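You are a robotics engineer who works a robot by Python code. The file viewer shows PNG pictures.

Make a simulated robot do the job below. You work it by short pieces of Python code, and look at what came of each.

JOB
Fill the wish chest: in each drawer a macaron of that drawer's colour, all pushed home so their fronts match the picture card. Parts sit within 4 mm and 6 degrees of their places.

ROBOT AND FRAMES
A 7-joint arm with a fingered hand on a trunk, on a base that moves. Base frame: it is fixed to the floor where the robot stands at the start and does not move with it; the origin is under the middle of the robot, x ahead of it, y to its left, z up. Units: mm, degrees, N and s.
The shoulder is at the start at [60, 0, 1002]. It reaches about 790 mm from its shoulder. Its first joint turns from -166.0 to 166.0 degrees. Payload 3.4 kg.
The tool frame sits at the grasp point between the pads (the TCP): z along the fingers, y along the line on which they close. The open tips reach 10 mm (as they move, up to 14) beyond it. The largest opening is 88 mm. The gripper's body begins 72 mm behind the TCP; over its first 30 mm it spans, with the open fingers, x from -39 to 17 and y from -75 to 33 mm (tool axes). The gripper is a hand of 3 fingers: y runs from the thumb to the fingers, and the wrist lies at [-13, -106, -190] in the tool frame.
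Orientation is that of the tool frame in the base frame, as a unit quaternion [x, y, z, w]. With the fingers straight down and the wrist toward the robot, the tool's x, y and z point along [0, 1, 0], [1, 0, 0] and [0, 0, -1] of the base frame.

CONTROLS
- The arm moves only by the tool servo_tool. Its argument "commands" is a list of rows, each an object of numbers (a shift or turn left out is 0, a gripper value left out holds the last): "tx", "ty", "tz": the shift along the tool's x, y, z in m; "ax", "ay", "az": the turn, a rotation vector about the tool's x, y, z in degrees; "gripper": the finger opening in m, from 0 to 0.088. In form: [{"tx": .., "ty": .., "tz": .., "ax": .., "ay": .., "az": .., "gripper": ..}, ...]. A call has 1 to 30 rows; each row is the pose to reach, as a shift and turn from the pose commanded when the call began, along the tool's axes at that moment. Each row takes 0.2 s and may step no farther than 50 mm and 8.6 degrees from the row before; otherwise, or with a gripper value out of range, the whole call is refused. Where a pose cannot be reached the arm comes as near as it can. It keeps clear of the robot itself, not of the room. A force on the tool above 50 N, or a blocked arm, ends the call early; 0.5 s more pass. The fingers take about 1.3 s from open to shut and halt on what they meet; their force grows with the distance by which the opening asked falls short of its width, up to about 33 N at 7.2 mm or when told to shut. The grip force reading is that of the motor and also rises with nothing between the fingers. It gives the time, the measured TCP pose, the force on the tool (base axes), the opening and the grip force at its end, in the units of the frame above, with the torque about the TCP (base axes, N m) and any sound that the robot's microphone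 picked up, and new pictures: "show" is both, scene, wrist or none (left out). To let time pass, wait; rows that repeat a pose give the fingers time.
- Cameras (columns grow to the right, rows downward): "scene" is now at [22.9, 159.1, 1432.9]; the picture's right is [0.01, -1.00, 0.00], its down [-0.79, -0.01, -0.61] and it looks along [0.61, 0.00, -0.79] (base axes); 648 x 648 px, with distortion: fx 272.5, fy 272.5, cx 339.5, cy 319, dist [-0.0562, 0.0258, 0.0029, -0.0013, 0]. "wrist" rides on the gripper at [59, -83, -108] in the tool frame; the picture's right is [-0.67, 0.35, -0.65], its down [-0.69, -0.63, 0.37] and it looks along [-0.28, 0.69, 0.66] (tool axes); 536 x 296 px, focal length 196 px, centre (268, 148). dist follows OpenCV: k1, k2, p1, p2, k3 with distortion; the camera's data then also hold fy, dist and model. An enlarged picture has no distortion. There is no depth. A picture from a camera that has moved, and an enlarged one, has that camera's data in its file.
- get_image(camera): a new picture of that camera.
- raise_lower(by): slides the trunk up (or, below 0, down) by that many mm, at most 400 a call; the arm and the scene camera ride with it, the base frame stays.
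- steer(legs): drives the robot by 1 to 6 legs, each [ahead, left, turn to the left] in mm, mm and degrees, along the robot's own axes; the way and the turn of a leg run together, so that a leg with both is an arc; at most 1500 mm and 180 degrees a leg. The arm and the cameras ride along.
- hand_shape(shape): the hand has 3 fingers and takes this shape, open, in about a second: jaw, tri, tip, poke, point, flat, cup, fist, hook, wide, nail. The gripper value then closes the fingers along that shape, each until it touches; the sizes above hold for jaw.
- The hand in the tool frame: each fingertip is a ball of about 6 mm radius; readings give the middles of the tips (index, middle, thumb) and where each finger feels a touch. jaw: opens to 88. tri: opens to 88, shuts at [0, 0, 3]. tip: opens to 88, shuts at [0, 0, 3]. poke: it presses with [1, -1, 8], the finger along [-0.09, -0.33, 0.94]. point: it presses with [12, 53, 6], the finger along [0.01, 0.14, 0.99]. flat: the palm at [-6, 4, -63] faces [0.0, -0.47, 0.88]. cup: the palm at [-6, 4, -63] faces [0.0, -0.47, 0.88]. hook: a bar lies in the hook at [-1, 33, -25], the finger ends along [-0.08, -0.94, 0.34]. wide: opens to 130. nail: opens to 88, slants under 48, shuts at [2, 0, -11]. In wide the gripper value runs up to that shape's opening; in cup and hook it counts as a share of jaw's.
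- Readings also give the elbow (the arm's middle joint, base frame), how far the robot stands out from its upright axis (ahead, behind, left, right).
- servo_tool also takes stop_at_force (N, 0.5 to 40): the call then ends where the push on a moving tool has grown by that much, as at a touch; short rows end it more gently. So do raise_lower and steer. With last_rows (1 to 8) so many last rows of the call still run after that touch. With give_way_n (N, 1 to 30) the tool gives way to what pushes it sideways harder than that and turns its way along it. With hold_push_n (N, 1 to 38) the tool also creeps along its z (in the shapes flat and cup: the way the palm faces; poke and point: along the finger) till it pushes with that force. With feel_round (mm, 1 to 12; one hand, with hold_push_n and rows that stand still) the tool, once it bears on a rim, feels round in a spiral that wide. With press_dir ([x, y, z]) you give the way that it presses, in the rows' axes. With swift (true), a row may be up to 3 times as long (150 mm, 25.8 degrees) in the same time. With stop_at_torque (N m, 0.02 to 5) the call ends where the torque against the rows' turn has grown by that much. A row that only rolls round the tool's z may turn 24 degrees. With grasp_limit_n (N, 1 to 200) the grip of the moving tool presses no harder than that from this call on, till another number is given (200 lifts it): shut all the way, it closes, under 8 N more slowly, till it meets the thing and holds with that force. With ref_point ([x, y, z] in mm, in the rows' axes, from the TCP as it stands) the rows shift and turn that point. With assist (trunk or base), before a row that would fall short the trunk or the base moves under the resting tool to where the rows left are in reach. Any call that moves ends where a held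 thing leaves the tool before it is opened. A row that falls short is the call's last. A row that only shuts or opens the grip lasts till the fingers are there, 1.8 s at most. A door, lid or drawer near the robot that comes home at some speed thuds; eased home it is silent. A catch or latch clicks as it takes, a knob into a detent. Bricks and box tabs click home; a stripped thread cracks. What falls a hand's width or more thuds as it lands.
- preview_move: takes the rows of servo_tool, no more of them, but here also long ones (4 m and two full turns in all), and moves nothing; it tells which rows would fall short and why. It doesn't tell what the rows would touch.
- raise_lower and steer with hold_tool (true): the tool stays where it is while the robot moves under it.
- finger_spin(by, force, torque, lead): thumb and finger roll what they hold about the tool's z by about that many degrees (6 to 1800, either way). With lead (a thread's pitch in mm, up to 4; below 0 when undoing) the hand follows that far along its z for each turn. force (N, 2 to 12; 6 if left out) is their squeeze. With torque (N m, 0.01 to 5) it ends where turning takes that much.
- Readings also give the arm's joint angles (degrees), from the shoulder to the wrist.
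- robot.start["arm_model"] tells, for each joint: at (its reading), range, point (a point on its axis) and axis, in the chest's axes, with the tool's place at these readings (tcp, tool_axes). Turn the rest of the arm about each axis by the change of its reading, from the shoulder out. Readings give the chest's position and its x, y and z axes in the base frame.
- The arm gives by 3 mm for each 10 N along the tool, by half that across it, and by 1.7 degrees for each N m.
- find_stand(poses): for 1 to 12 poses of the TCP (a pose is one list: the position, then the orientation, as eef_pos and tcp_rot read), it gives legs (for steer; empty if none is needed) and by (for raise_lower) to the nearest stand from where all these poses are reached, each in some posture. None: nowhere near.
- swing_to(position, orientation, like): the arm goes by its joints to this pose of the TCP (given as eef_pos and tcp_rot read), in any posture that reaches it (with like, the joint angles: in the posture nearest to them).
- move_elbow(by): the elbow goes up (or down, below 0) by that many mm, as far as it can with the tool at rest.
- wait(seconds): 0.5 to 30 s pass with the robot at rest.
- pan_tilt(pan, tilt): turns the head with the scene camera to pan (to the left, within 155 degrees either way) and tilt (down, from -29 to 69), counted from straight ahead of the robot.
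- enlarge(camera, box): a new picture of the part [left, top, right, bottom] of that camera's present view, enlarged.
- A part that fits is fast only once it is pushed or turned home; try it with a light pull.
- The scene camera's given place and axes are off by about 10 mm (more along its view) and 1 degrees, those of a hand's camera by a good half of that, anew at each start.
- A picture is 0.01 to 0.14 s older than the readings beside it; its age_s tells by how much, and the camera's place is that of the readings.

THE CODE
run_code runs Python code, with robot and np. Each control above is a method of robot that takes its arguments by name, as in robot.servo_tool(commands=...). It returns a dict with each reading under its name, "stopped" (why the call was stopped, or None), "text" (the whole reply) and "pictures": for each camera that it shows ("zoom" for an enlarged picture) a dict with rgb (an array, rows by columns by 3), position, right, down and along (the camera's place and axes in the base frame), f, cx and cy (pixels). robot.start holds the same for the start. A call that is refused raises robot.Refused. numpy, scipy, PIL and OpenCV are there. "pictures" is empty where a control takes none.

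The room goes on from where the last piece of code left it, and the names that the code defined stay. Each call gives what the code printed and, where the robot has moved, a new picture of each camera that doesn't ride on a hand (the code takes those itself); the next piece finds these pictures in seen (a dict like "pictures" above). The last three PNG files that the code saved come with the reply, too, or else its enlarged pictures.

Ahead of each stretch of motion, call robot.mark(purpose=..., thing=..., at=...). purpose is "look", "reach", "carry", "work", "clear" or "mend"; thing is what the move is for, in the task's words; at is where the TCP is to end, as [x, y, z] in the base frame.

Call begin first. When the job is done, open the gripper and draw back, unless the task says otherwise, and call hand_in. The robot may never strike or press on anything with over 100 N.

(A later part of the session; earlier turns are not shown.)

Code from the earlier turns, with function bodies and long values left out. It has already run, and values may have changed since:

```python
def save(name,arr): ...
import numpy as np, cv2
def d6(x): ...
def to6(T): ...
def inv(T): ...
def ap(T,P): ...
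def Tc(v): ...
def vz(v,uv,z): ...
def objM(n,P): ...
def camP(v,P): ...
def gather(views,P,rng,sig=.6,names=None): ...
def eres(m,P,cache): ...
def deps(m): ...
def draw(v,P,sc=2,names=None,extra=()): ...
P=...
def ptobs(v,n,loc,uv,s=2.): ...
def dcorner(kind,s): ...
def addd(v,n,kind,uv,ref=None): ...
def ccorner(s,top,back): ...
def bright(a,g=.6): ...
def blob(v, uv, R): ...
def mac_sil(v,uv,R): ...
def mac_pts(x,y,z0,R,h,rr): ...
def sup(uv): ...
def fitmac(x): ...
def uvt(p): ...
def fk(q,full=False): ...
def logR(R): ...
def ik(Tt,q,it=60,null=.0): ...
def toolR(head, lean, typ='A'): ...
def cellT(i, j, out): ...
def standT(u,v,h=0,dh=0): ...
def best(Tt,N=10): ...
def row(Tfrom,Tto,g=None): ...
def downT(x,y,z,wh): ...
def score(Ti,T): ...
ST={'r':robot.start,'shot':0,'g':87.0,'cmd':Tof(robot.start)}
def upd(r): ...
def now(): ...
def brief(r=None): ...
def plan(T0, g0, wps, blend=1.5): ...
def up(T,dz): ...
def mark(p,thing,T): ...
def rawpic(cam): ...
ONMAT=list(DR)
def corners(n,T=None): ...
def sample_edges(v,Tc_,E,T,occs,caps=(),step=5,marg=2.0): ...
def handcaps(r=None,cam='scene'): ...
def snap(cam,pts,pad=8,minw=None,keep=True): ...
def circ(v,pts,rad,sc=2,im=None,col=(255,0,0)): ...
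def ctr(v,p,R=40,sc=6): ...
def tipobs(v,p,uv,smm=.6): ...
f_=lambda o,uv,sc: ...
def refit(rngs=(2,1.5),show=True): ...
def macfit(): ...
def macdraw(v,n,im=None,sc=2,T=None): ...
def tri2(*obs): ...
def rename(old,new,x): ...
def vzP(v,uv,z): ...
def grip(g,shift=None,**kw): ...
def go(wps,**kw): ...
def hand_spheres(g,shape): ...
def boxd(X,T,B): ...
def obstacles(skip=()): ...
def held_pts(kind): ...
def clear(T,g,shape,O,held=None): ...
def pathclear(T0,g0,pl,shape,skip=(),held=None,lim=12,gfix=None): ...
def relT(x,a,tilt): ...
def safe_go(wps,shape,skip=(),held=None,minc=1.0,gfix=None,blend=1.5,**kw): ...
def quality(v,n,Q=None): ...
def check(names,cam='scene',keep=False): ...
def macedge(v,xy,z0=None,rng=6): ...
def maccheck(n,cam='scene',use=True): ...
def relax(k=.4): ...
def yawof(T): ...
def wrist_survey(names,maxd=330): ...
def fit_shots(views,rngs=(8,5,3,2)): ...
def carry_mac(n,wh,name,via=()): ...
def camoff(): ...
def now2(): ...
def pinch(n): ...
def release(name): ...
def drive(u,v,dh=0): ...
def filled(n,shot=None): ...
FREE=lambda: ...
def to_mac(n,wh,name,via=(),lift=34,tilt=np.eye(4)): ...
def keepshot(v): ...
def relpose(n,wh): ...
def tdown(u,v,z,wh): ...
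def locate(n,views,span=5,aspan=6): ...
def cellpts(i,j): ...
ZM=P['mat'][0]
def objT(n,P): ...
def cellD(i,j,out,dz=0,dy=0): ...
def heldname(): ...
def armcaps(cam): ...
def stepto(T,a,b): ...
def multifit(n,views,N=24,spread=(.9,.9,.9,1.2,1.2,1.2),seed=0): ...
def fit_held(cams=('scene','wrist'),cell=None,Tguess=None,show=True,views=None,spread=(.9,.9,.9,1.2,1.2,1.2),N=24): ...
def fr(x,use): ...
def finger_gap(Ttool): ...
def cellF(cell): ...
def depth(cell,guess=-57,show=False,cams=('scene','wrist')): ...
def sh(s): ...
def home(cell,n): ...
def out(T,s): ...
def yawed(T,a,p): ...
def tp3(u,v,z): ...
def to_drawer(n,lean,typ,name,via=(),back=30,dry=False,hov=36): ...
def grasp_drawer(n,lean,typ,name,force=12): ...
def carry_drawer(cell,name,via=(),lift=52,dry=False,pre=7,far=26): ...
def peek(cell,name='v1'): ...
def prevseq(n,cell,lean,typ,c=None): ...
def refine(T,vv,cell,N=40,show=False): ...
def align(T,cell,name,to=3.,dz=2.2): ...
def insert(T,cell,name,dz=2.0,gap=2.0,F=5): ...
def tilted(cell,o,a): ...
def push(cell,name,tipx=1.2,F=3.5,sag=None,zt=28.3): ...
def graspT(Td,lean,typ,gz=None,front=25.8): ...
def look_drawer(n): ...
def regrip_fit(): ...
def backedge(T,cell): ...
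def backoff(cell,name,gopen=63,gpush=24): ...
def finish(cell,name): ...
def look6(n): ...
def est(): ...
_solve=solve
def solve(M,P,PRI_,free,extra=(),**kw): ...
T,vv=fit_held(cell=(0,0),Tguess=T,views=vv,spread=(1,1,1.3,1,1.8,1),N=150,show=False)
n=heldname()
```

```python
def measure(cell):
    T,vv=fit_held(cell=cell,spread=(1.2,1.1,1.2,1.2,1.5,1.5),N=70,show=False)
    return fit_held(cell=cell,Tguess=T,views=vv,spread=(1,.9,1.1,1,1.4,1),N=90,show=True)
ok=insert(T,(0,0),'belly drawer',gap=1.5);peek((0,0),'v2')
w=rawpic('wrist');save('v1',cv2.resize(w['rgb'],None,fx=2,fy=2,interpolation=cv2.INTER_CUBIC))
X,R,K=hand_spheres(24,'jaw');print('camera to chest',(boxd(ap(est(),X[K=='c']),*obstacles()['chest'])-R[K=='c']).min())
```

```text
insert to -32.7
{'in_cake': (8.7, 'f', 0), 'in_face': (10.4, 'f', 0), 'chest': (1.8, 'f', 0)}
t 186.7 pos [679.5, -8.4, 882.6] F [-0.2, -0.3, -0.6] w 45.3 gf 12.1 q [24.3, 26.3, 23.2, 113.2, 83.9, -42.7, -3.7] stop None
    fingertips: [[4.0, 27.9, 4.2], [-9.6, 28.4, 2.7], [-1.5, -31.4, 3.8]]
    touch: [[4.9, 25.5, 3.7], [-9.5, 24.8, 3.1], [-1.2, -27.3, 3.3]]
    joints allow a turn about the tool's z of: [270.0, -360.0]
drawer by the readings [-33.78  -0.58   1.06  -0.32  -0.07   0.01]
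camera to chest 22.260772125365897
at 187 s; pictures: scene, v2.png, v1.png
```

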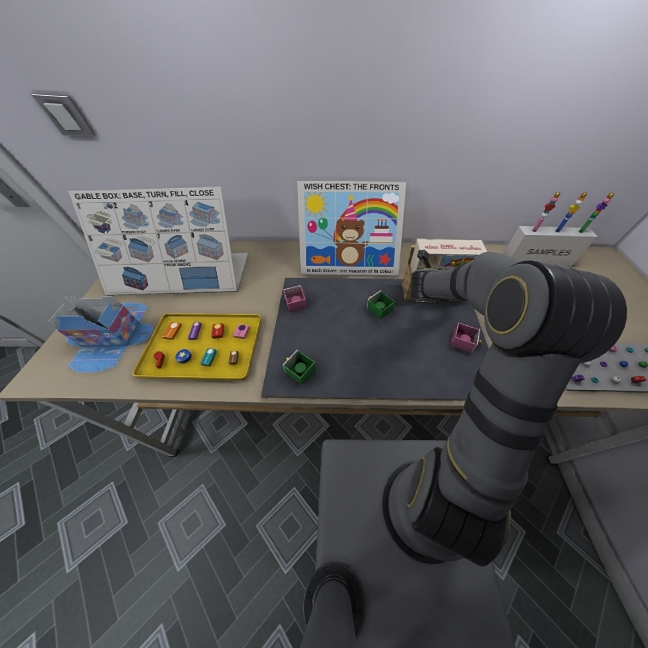

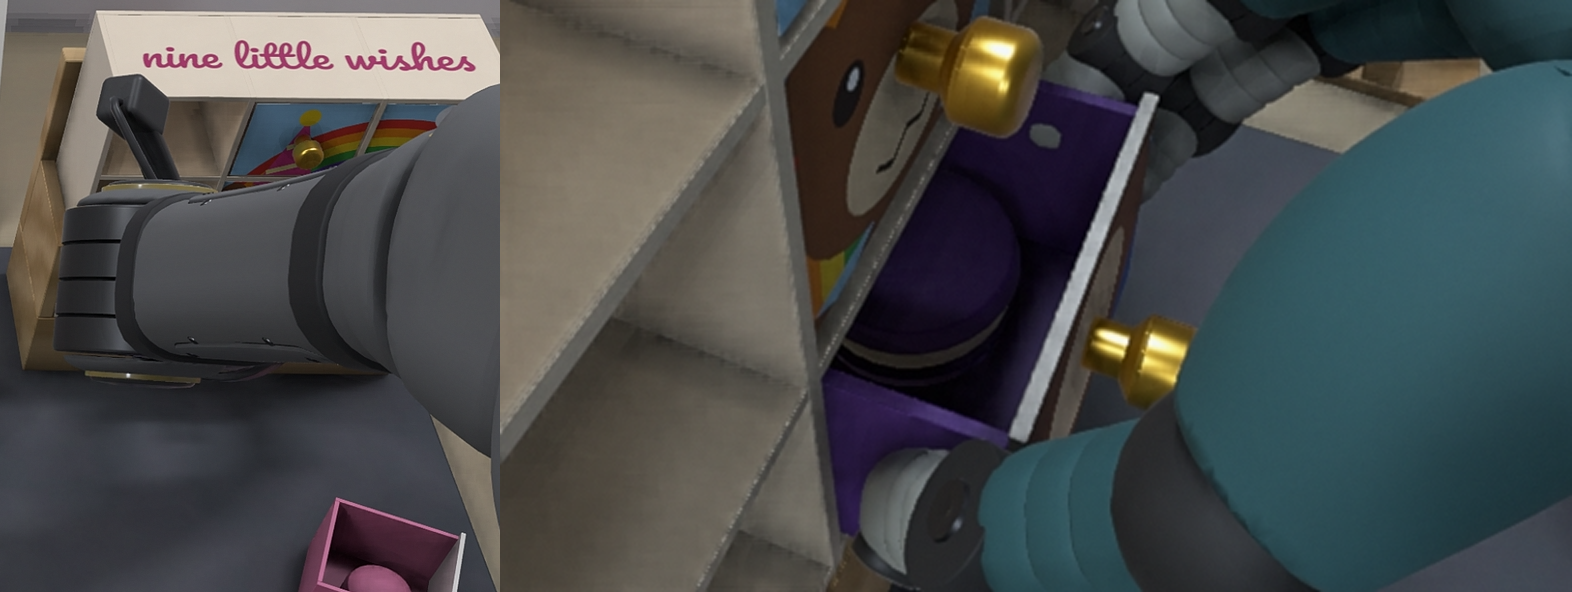

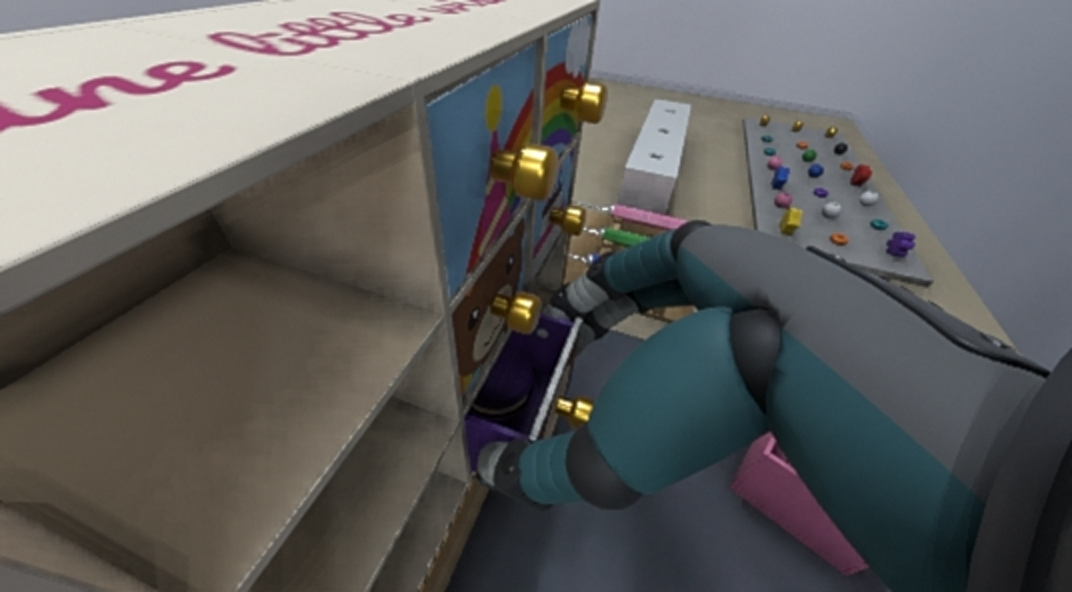

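```python
if ok: finish((0,0),'belly drawer')
```

```text
front 22.1 tip 7.2 back by 25.5 dy 0.3
{'in_cake': (8.7, 'f', 0), 'in_face': (11.2, 'f', 0), 'chest': (2.5, 'f', 0)}
t 190.4 pos [655.3, -17.2, 883.2] F [-0.8, 0.7, 0.3] w 23.7 gf 0.0 q [25.1, 22.0, 22.9, 119.5, 81.9, -41.5, 0.0] stop None
    fingertips: [[5.2, 17.2, 3.1], [-9.5, 16.9, 3.9], [0.6, -18.1, 2.2]]
    joints allow a turn about the tool's z of: [270.0, -360.0]
tips in cell frame [ 32.49  18.56  31.67  43.13  18.27  21.49  36.39 -16.75  29.14]
held [ 0.14 -1.34  0.61 -0.42 -3.48  2.24] sd [0.14 0.23 0.34 0.17 0.21 0.21] scores [np.float64(0.51), np.float64(0.49), np.float64(0.48), np.float64(0.48), np.float64(0.46)] fit [('s', (0, 0), (0.81, 83)), ('w', (0.48, 122), (0.78, 176)), ('w', (0.61, 49), (0.74, 279))]
   shots [('scene', array([-0.05,  0.06, -0.01,  0.03, -0.03,  0.04])), ('wrist', array([-0.16, -0.14, -0.14, -0.04, -0.08, -0.03]))]
   in cell frame [-33.46  -1.34   1.69  -0.24   5.82   2.27] back edge y,z [-2.29  4.33]
held [ 1.45 -0.69 -0.04 -0.26 -0.15 -0.02] sd [0.14 0.21 0.28 0.15 0.16 0.13] scores [np.float64(0.87), np.float64(0.87), np.float64(0.87), np.float64(0.87), np.float64(0.69)] fit [('s', (0, 0), (0.73, 83)), ('w', (0.97, 120), (0.79, 180)), ('w', (0.92, 50), (0.76, 283))]
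   shots [('scene', array([-0.  , -0.1 ,  0.07,  0.02, -0.02,  0.02])), ('wrist', array([-0.16, -0.17, -0.14, -0.06, -0.08, -0.03]))]
   in cell frame [-32.33  -0.69  -0.04  -0.26  -0.15  -0.02] back edge y,z [-0.6  -0.11]
{'in_cake': (10.8, 'f', 0), 'in_face': (10.6, 'f', 0), 'chest': (3.7, 'f', 0)}
t 193.3 pos [683.4, -8.8, 878.7] F [-2.9, -1.0, -0.6] w 24.7 gf 0.1 q [25.3, 28.0, 24.6, 112.1, 82.8, -43.7, -3.3] stop stopped in row 11: the force on the tool changed by as much as was asked; the commanded pose now lies on the row's line, as far along as the tool got
    fingertips: [[4.6, 18.0, 2.9], [-8.7, 18.2, 3.6], [0.6, -18.1, 2.2]]
    touch: [[7.6, 19.0, 9.9], -, -]
    joints allow a turn about the tool's z of: [270.0, -360.0]
    stopped in row 11: the force on the tool changed by as much as was asked; the commanded pose now lies on the row's line, as far along as the tool got
tips in cell frame [  4.    19.25  27.03  13.65  19.46  17.84   7.31 -16.85  24.74] push 3.0653370732952103
at 193 s; pictures: scene, v1.png, v2.png
```

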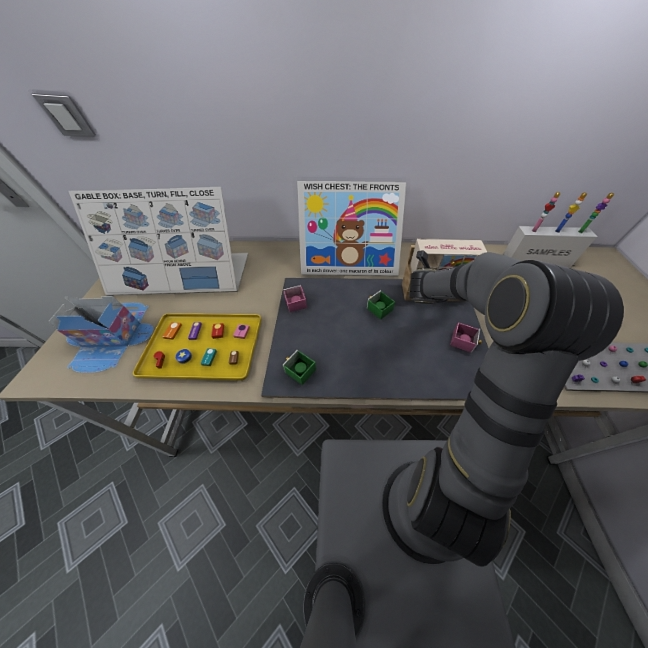

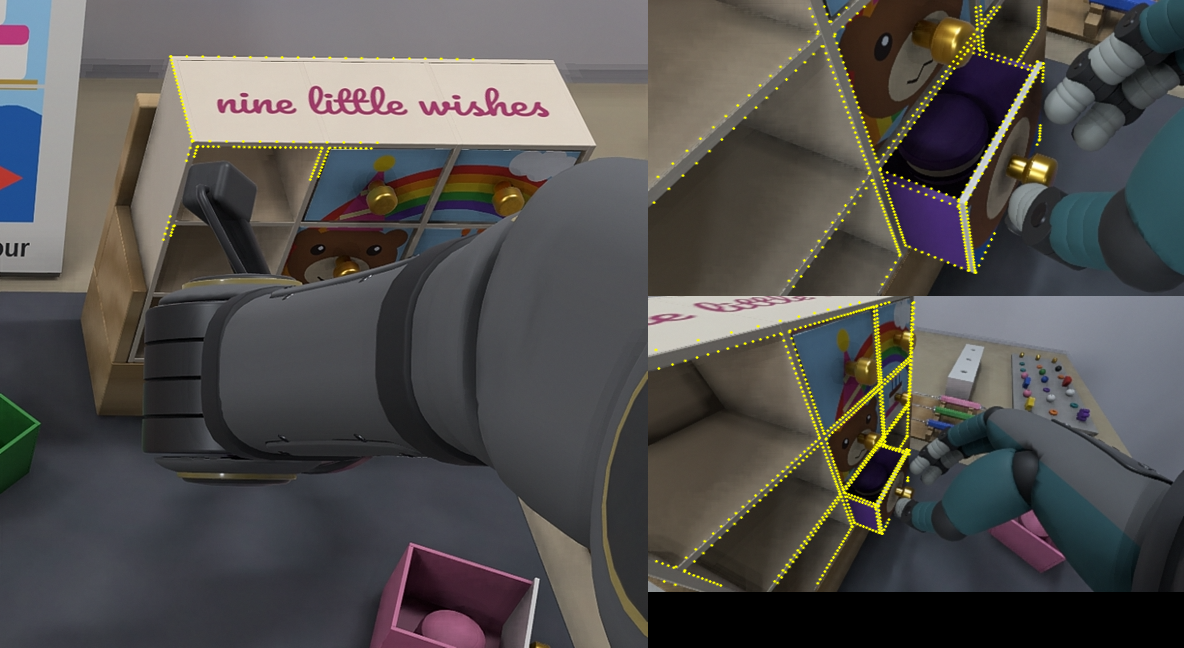

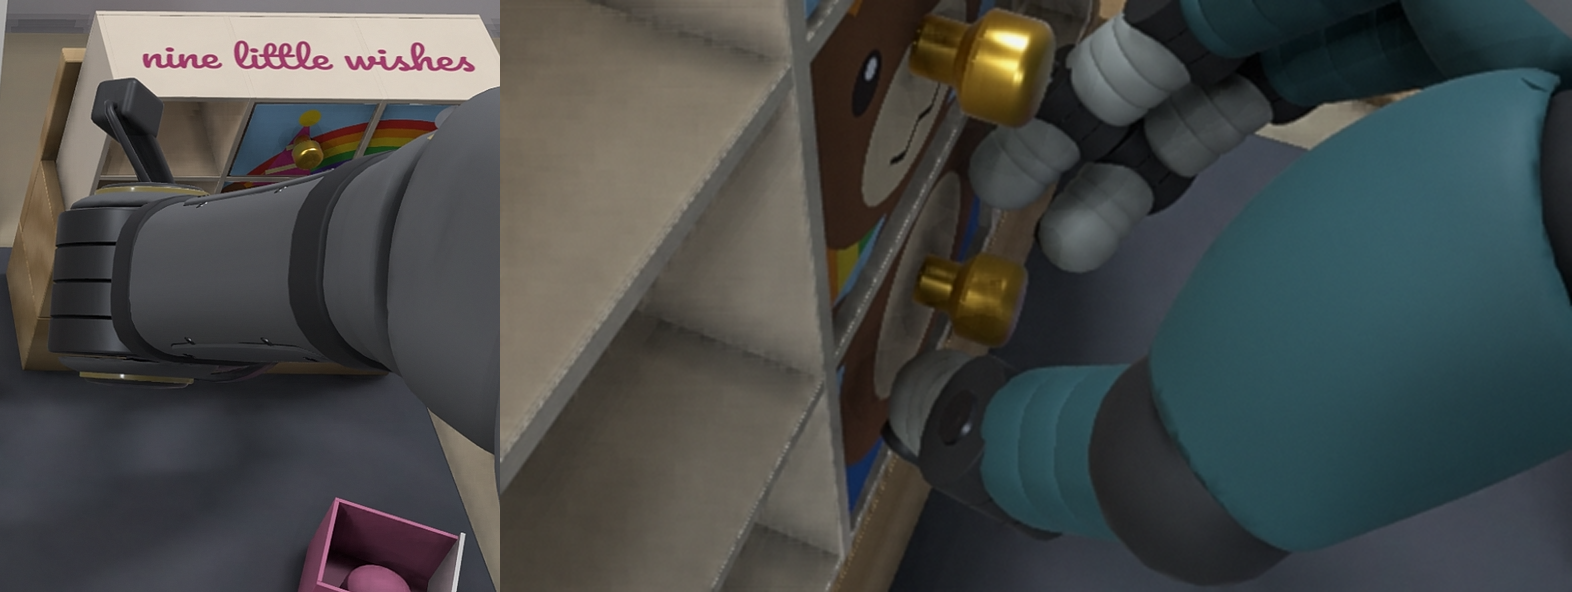

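```python
home((0,0),'belly')
to_drawer('greenB+',32,'A','fish drawer',back=36,dry=True)
```

```text
15 rows {'greenB+': (16.0, 'f', 11), 'in_face': (16.0, 'f', 2), 'in_belly': (14.1, 'f', 1), 'chest': (-2.8, 'f', 6)}
15 rows; every row is in reach
fingertips at the last pose, as now bent (base frame): [[637.0, 163.0, 866.0], [631.0, 153.0, 873.0], [604.0, 178.0, 869.0]]
at 193 s; pictures: scene
```

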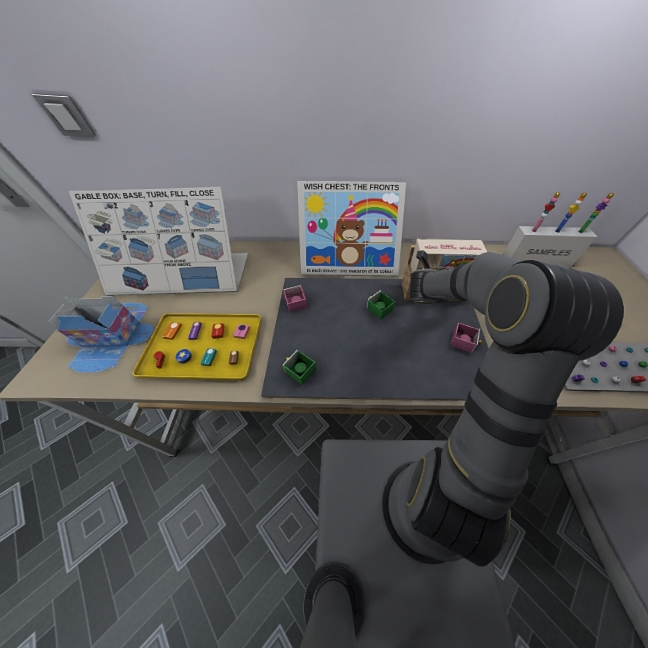

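```python
def mid(Ta,Tb,s,p): T=Ta@d6(to6(inv(Ta)@Tb)*s);T[:3,3]=p;return T
Tg=graspT(objT('greenB+',P),32,'A')
via=[(mid(ST['cmd'],Tg,.55,tp3(-95,255,896)),40)]
to_drawer('greenB+',32,'A','fish drawer',back=36,via=via);print('elbow',ST['r']['elbow'])
x6,q=look6('greenB+');print(to6(inv(now())@now2()))
```

```text
15 rows {'greenB+': (16.0, 'f', 11), 'in_belly': (21.2, 'f', 0), 'chest': (18.0, 'f', 6)}
15 rows; err [ 1.64  0.98 -0.55  0.06  0.03 -0.12]  vs tracked [ 1.72  0.9  -0.43  0.11  0.03  0.07]
t 197.0 pos [620.5, 169.7, 870.1] F [0.7, 0.1, -0.7] w 72.0 gf 0.0 q [-5.1, 59.1, 32.9, 57.1, 109.3, -95.4, -103.8] stop None
    fingertips: [[4.8, 40.8, 3.7], [-9.6, 40.8, 2.6], [0.5, -42.8, 2.8]]
    joints allow a turn about the tool's z of: [20.0, -70.0]
elbow [372.3, 75.1, 1110.3]
held [ 0.75  0.22  0.44  0.02 -0.04 -0.08] sd [1.16 1.2  1.17 0.21 0.2  0.2 ] scores [np.float64(0.92), np.float64(0.92), np.float64(0.92), np.float64(0.92), np.float64(0.92)] fit [('w', (0.99, 190), (0, 4))]
   shots [('wrist', array([-0.01,  0.02,  0.04, -0.  ,  0.  , -0.  ]))]
seen at [ 0.77  0.22  0.47  0.01 -0.02 -0.09] (0.99, 190)
[ 0.26 -1.3  -1.   -0.03  0.05  0.16]
at 197 s; pictures: scene, v1.png
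```

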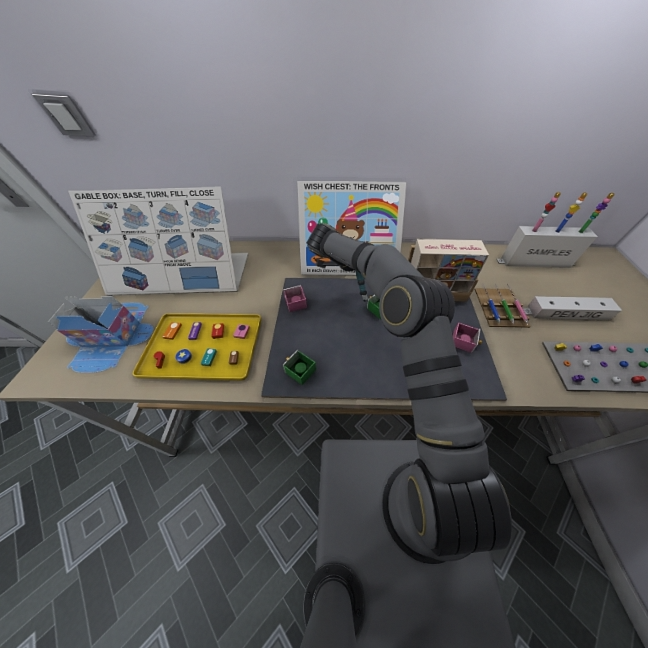

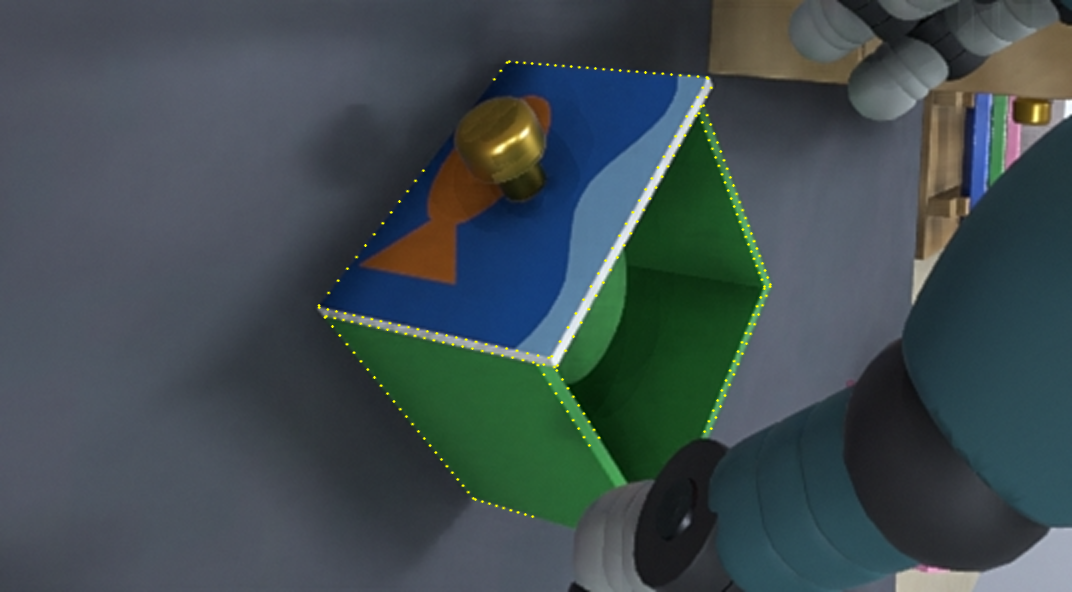

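```python
def prevcarry(n,cell,lean,typ,via=None,lift=56):
    c=ST['cmd'];Td=objT(n,P);Tg=graspT(Td,lean,typ);G=inv(Tg)@Td
    w=[(up(Tg,lift),None,40)]+[(T,None,45) for T in (via(Tg,G) if via else [])]+[(cellD(*cell,26,2.2 if cell[1] else 12)@inv(G),None,42),(cellD(*cell,-40,2)@inv(G),None,42)]
    pl=plan(Tg,0,w);print(len(pl),pathclear(Tg,52,pl[:-2],'jaw',skip=['table',n],held=('dr',G),gfix=52,lim=20))
    print(robot.preview_move(commands=[row(c,Tg)]+[row(c,T) for T,g in pl])['text'])
prevcarry('greenB+',(-1,0),32,'A')
```

```text
23 {'in_face': (10.9, 'o', 20), 'in_belly': (10.9, 'o', 20), 'chest': (3.3, 'o', 13)}
every row is in reach
fingertips at the last pose, as now bent (base frame): [[652.0, 86.0, 875.0], [664.0, 90.0, 883.0], [680.0, 7.0, 877.0]]
at 197 s; pictures: scene
```

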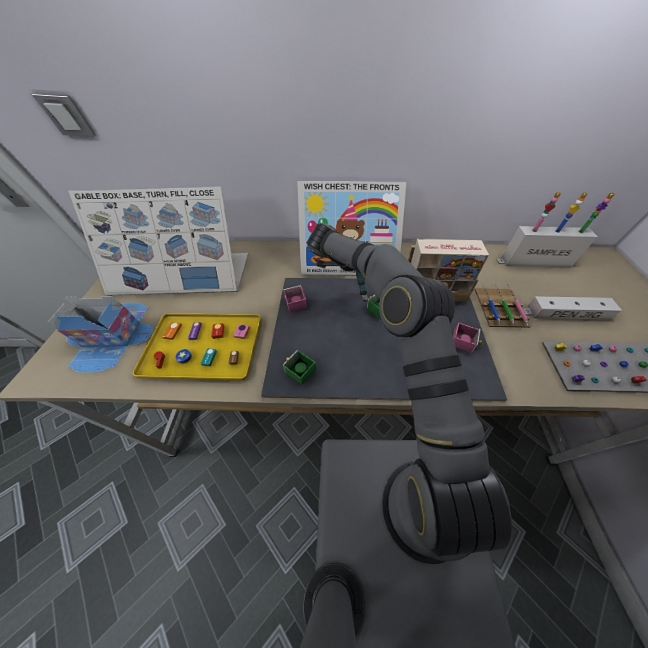

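```python
grasp_drawer('greenB+',32,'A','fish drawer');regrip_fit();relax(.6)
G=ST['G'];c=ST['cmd'];Te=cellD(-1,0,26,12)@inv(G)
via=[mid(c,Te,.5,tp3(-85,238,892))]
carry_drawer((-1,0),'fish drawer',via=via,pre=6,lift=50);print('elbow',ST['r']['elbow'])
T,vv=measure((-1,0))
```

```text
{'greenB+': (5.6, 'f', 3)}
err [ 0.66 -1.31  0.83  0.11  0.03  0.07]
t 199.7 pos [617.8, 169.5, 833.6] F [0.2, -0.1, -0.6] w 45.8 gf 11.8 q [-4.9, 61.9, 32.3, 59.1, 108.6, -92.5, -100.2] stop None
    mean force: [0.09, 0.18, -0.25]
    fingertips: [[5.5, 27.5, 3.7], [-8.7, 29.6, 2.9], [0.1, -30.3, 3.1]]
    touch: [[4.9, 25.3, 4.2], [-9.5, 25.4, 2.9], [0.0, -26.8, 3.3]]
    joints allow a turn about the tool's z of: [20.0, -70.0]
held [-1.04 -0.08 -1.41  0.22 -0.19  0.58] sd [1.15 1.18 1.17 0.26 0.24 0.22] scores [np.float64(0.85), np.float64(0.85), np.float64(0.85), np.float64(0.85), np.float64(0.78)] fit [('w', (0.94, 110), (0, 0))]
   shots [('wrist', array([ 0.05, -0.03, -0.06,  0.  ,  0.  , -0.  ]))]
drawer in tool [-0.16 -0.36  0.2  -0.24  0.06 -0.77] (0.94, 110)
24 rows {'in_face': (10.6, 'o', 23), 'in_belly': (9.0, 'o', 23), 'chest': (5.3, 'o', 23)}
24 rows; err [ 1.3   0.16  1.88 -0.21 -0.1   0.1 ]  vs tracked [-2.1  -0.2  -0.9   0.14 -0.04 -0.2 ]
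t 205.1 pos [622.7, 34.3, 881.8] F [-0.4, -1.0, 0.2] w 44.8 gf 11.7 q [75.5, 48.2, 65.6, 101.9, 5.3, 41.3, -128.1] stop None
    fingertips: [[5.4, 26.6, 3.6], [-8.2, 27.9, 2.6], [0.1, -30.3, 3.1]]
    touch: [[5.2, 24.6, 2.5], [-9.1, 24.9, 2.8], [-0.2, -26.6, 3.2]]
    joints allow a turn about the tool's z of: [360.0, -130.0]
elbow [290.3, -185.6, 1164.2]
held [ 2.5   0.58 -0.28 -0.58 -1.33  0.55] sd [0.21 0.11 0.16 0.19 0.21 0.16] scores [np.float64(0.67), np.float64(0.66), np.float64(0.65), np.float64(0.64), np.float64(0.63)] fit [('s', (0.83, 48), (0.8, 283)), ('w', (0.83, 117), (0.8, 41)), ('w', (0.74, 61), (0.91, 75))]
   shots [('scene', array([-0.14,  0.22, -0.37,  0.02, -0.03,  0.03])), ('wrist', array([ 0.11, -0.12,  0.23,  0.15,  0.02, -0.01]))]
   in cell frame [ 7.51  1.25  3.76 -0.34 -1.31  0.62] back edge y,z [1.07 3.14]
held [ 0.66  0.12  0.33  0.09 -1.04  0.01] sd [0.21 0.11 0.15 0.18 0.2  0.16] scores [np.float64(0.71), np.float64(0.71), np.float64(0.7), np.float64(0.68), np.float64(0.68)] fit [('s', (0.85, 48), (0.8, 283)), ('w', (0.78, 119), (0.9, 41)), ('w', (0.75, 64), (0.91, 75))]
   shots [('scene', array([-0.08,  0.2 , -0.28,  0.02, -0.03,  0.01])), ('wrist', array([ 0.1 , -0.31,  0.78,  0.01,  0.08,  0.03]))]
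   in cell frame [ 8.17  1.38  4.1  -0.25 -2.34  0.64] back edge y,z [1.16 2.99]
at 205 s; pictures: scene, v1.png
```

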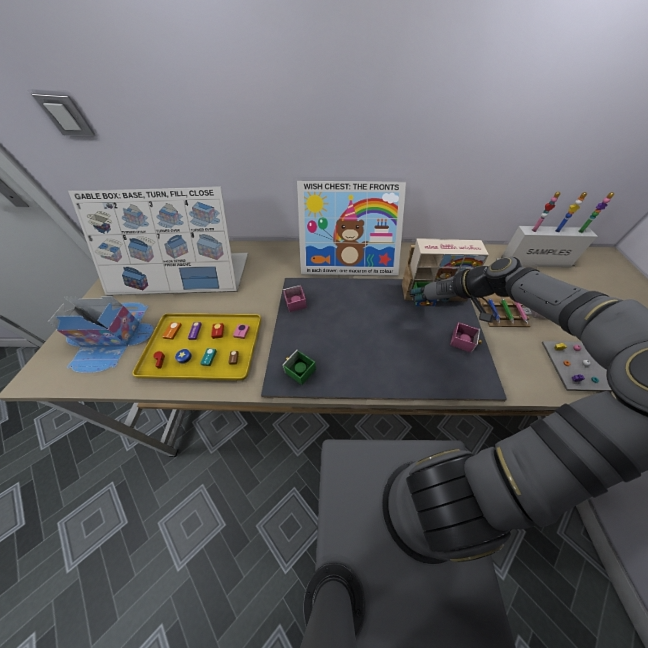

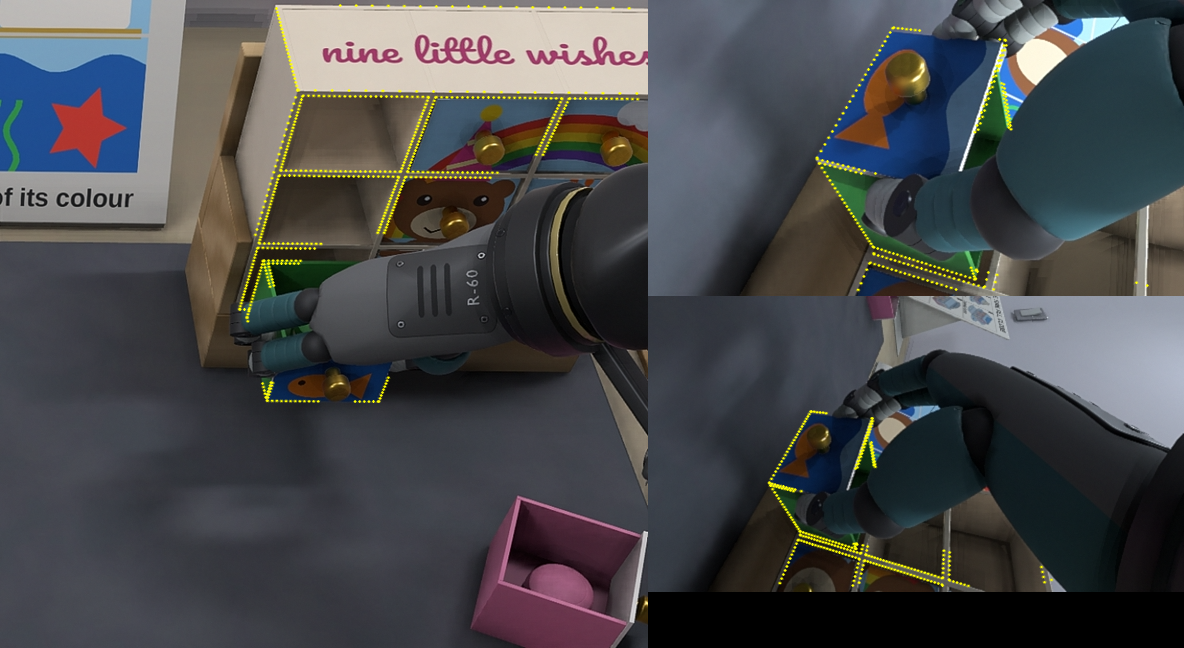

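```python
X=to6(inv(cellT(-1,0,0))@T);X[4]=-1.9;X[2]=3.95;T=cellT(-1,0,0)@d6(X)
ok=insert(T,(-1,0),'fish drawer',gap=1.8)
if ok: finish((-1,0),'fish drawer')
else: peek((-1,0))
```

```text
insert to -28.5
{'chest': (0.3, 'f', 0)}
Traceback (most recent call last):
  File "code94", line 3, in <module>
    ok=insert(T,(-1,0),'fish drawer',gap=1.8)
  File "code72", line 7, in insert
    cl=pathclear(e,52,[(tool(o1),52)],'jaw',gfix=52);print(cl);assert all(v[0]>1 for v in cl.values())
                                                                      ~~~^^^^^^^^^^^^^^^^^^^^^^^^^^^^^
AssertionError
at 205 s; pictures: none, as the robot has not moved
```

```python
_obst=obstacles
def obstacles(skip=()):
    O=_obst(skip)
    if 'chest' in O: T_,B=O['chest'];B=B.copy();B[:,1,0]=np.minimum(B[:,1,0],.3);O['chest']=(T_,B)
    return O
ok=insert(T,(-1,0),'fish drawer',gap=1.5)
if ok: finish((-1,0),'fish drawer')
else: peek((-1,0))
```

```text
insert to -28.8
{'chest': (1.2, 'f', 0)}
t 207.4 pos [657.8, 45.1, 879.8] F [0.8, -0.7, -0.7] w 44.8 gf 12.5 q [68.2, 51.9, 62.5, 94.1, 3.7, 40.9, -127.0] stop None
    fingertips: [[5.4, 26.6, 3.6], [-8.2, 27.9, 2.6], [0.1, -30.3, 3.1]]
    touch: [[4.9, 24.4, 2.3], [-9.2, 24.7, 2.5], [0.1, -26.3, 3.2]]
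    joints allow a turn about the tool's z of: [360.0, -120.0]
drawer by the readings [-29.29   0.62   2.6   -0.19  -0.08   0.02]
front 26.6 tip 9.3 back by 27.8 dy 0.7
{'in_belly': (8.3, 'f', 0), 'chest': (1.2, 'f', 0)}
t 210.7 pos [630.2, 37.6, 878.2] F [0.2, 0.1, -0.8] w 25.1 gf 0.1 q [74.9, 49.5, 65.7, 101.7, 4.9, 39.0, -128.9] stop None
    fingertips: [[5.4, 16.0, 3.3], [-8.3, 17.7, 3.0], [-0.1, -17.7, 1.4]]
    joints allow a turn about the tool's z of: [360.0, -130.0]
tips in cell frame [ 48.99 -16.92  20.07  37.75 -18.37  27.95  46.27  16.85  24.73]
held [-0.74  0.36 -0.    0.03 -2.52  1.95] sd [0.26 0.24 0.24 0.24 0.41 0.31] scores [np.float64(0.43), np.float64(0.42), np.float64(0.4), np.float64(0.4), np.float64(0.38)] fit [('s', (0.62, 34), (0.78, 278)), ('w', (0.35, 92), (0.58, 118)), ('w', (0.36, 42), (0.5, 90))]
   shots [('scene', array([-0.05,  0.11,  0.08,  0.04, -0.03,  0.05])), ('wrist', array([0.2 , 0.41, 0.57, 0.06, 0.18, 0.14]))]
   in cell frame [-29.98   0.36   0.5    0.18   6.78   1.94] back edge y,z [-0.58  3.54]
held [-0.64  0.34  0.27 -0.05  0.07 -0.45] sd [0.24 0.19 0.18 0.17 0.32 0.26] scores [np.float64(0.72), np.float64(0.72), np.float64(0.72), np.float64(0.72), np.float64(0.72)] fit [('s', (0.61, 38), (0.82, 278)), ('w', (0.97, 87), (0.93, 111)), ('w', (0.88, 41), (0.96, 83))]
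   shots [('scene', array([-0.09,  0.23, -0.05,  0.03, -0.02,  0.04])), ('wrist', array([ 0.62, -0.39,  1.27,  0.13,  0.11,  0.  ]))]
   in cell frame [-29.93   0.34   0.27  -0.05   0.07  -0.45] back edge y,z [0.57 0.3 ]
{'chest': (2.1, 'f', 0)}
t 213.7 pos [662.1, 46.1, 878.4] F [-2.0, -0.7, -1.0] w 23.2 gf 0.1 q [67.0, 52.7, 62.0, 92.3, 3.2, 41.4, -126.7] stop stopped in row 12: the force on the tool changed by as much as was asked; the commanded pose now lies on the row's line, as far along as the tool got
    fingertips: [[4.7, 18.0, 3.6], [-8.6, 16.7, 2.7], [0.4, -19.3, 2.7]]
    touch: [-, [-12.5, 15.6, 9.9], -]
    joints allow a turn about the tool's z of: [360.0, -120.0]
    stopped in row 12: the force on the tool changed by as much as was asked; the commanded pose now lies on the row's line, as far along as the tool got
tips in cell frame [ 14.69 -18.36  20.14   4.19 -16.82  28.31  12.48  19.    23.31] push 2.117258453958068
at 214 s; pictures: scene, v1.png, v2.png
```

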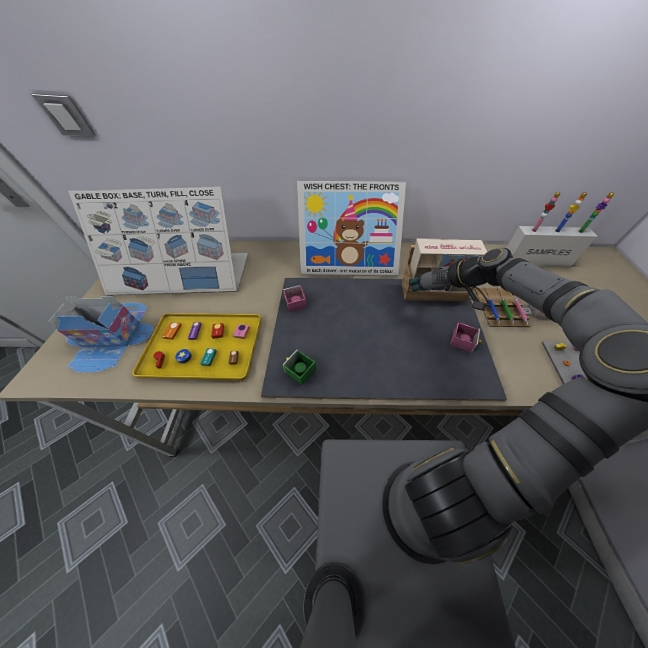

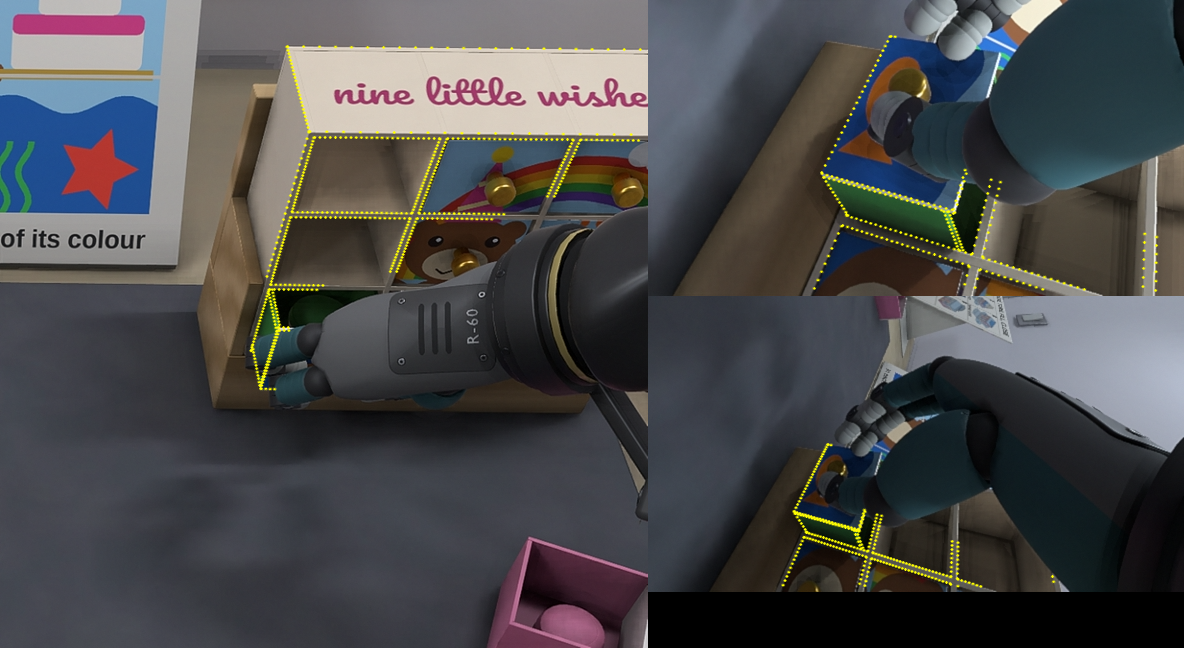

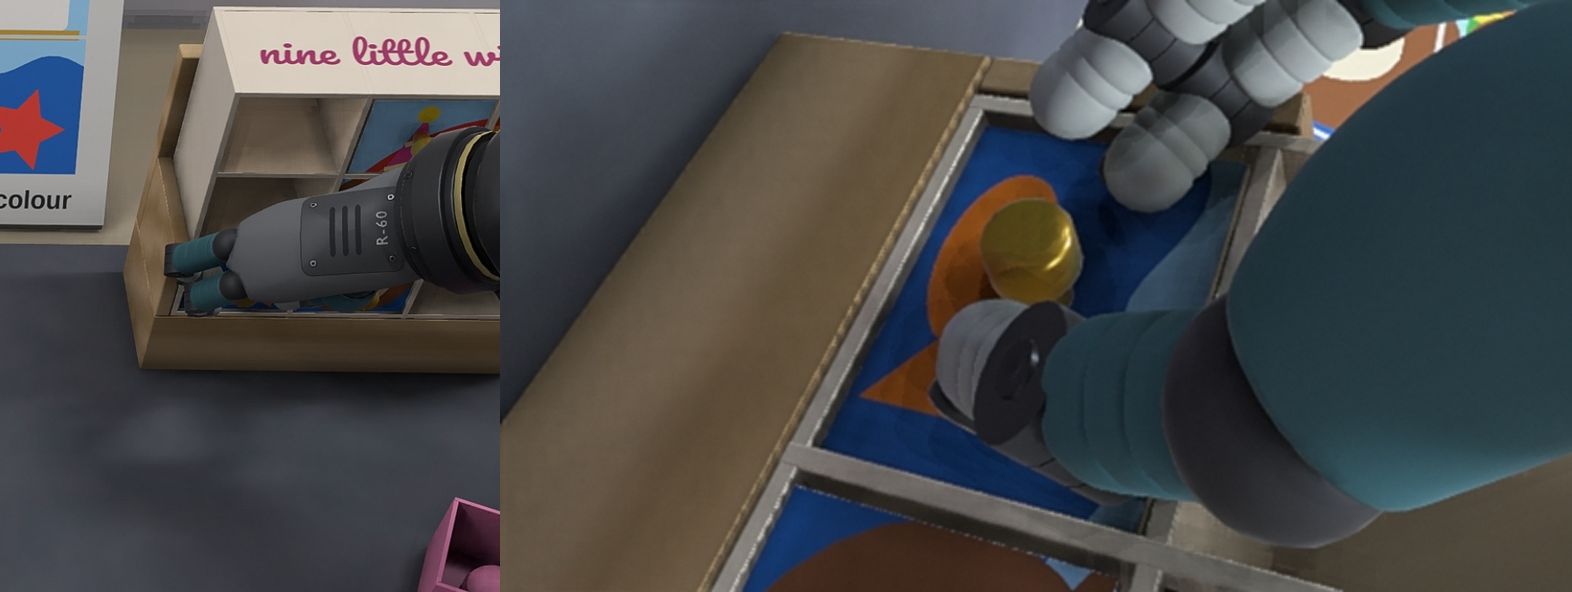

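```python
home((-1,0),'fish')
prevseq('star+',(1,0),40,'B')
vs=snap('scene',corners('star+'),keep=False);keepshot(vs);locate('star+',[vs],span=3.75);P['d_star+']+=[.4,.5,0]
# the pen tray, measured: low board whose pens lie further right
for uv in [(451,257),(371,38)]: pass
to_drawer('star+',40,'B','starfish drawer',dry=True)
Tg=graspT(objT('star+',P),40,'B');X,R,K=hand_spheres(72,'jaw');Xw=ap(Tg,X);i=(Xw[:,2]-R)<ZM+30;print('low parts u,v range',np.array([uvt(x) for x in Xw[i]]).min(0),np.array([uvt(x) for x in Xw[i]]).max(0),(Xw[:,2]-R).min()-ZM)
vp=snap('scene',np.r_[corners('star+'),[tp3(-400,300,ZM)]],keep=False);im=cv2.resize(vp.rgb,None,fx=1.5,fy=1.5)
for u in (-280,-300,-320): circ(vp,[tp3(u,v,ZM) for v in (150,200,250,300)],1.5,1.5,im)
save('v1',im)
```

```text
star+ 40 B every row is in reach
fingertips at the last pose, as now bent (base frame): [[712.0, -77.0, 883.0], [702.0, -79.0, 874.0], [698.0, -42.0, 880.0]]
star+ moved [-0.38 -0.39  0.  ] [(0.98, 180)]
21 rows {'star+': (14.8, 'f', 17), 'in_fish': (19.4, 'f', 0), 'pens': (23.2, 'f', 17)}
21 rows; every row is in reach
fingertips at the last pose, as now bent (base frame): [[583.0, -103.0, 874.0], [581.0, -114.0, 865.0], [546.0, -103.0, 871.0]]
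low parts u,v range [-300.54  117.71] [-247.81  201.69] 11.800191458733934
at 214 s; pictures: scene, v1.png
```

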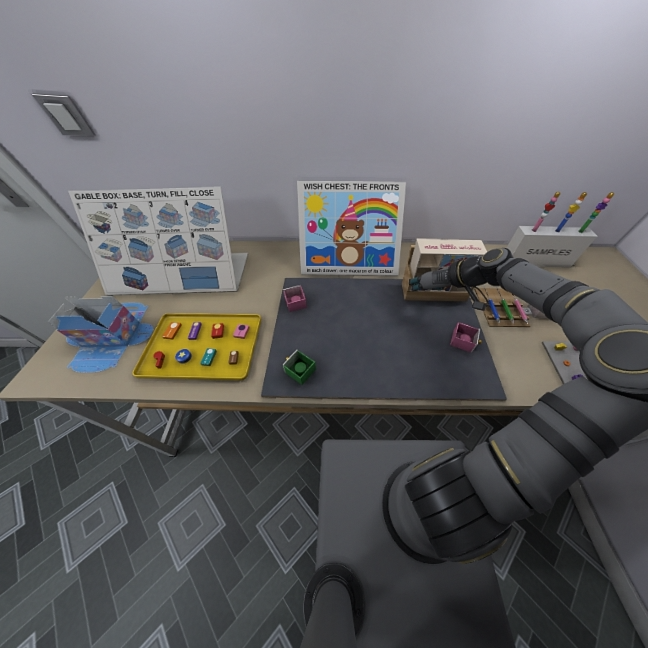

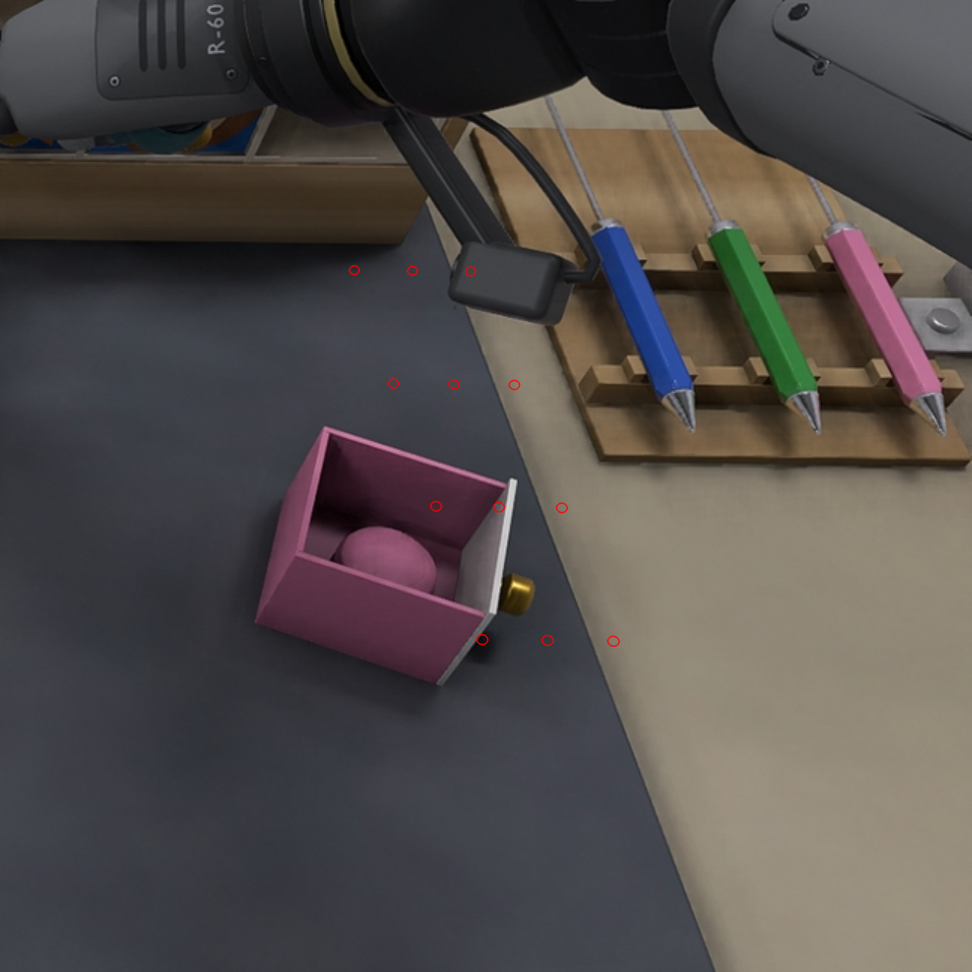

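```python
_obst2=obstacles
def obstacles(skip=()):
    O=_obst2(skip)
    if 'pens' in O: T_,B=O['pens'];B=B.copy();B[0]=[(210,-500,700),(390,-335,ZM+28)];B[1]=[(200,-720,700),(330,-480,ZM+60)];O['pens']=(T_,B)
    return O
to_drawer('star+',40,'B','starfish drawer');print('elbow',ST['r']['elbow'])
x6,q=look6('star+');print(to6(inv(now())@now2()))
prevcarry('star+',(1,0),40,'B')
```

```text
21 rows {'star+': (14.8, 'f', 17), 'in_fish': (19.4, 'f', 0)}
21 rows; err [ 0.95  0.75 -0.96 -0.1   0.02  0.17]  vs tracked [ 0.03  0.86  1.28  0.11 -0.1  -0.12]
t 218.5 pos [564.4, -106.7, 871.7] F [0.1, 0.5, -0.9] w 72.5 gf 0.0 q [100.2, 34.5, 55.1, 119.7, 48.5, 28.9, -59.3] stop None
    fingertips: [[4.3, 42.2, 4.2], [-10.0, 41.3, 3.2], [-0.4, -42.5, 2.8]]
    joints allow a turn about the tool's z of: [190.0, -160.0]
elbow [206.3, -189.6, 1205.5]
held [-0.13 -0.29 -0.21 -0.02 -0.    0.02] sd [1.23 1.22 1.11 0.22 0.25 0.22] scores [np.float64(0.96), np.float64(0.96), np.float64(0.96), np.float64(0.96), np.float64(0.96)] fit [('w', (0.99, 179), (0, 0))]
   shots [('wrist', array([ 0.01, -0.01,  0.  ,  0.  ,  0.  , -0.  ]))]
seen at [-0.14 -0.3  -0.22 -0.01 -0.    0.02] (0.99, 179)
[ 0.13 -0.61 -0.53 -0.03  0.02  0.08]
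14 {'in_cake': (8.8, 'o', 11), 'in_face': (10.0, 'o', 11), 'in_belly': (10.0, 'o', 11), 'chest': (7.1, 'o', 11)}
every row is in reach
fingertips at the last pose, as now bent (base frame): [[720.0, -99.0, 882.0], [708.0, -102.0, 873.0], [691.0, -20.0, 880.0]]
at 218 s; pictures: scene, v1.png
```

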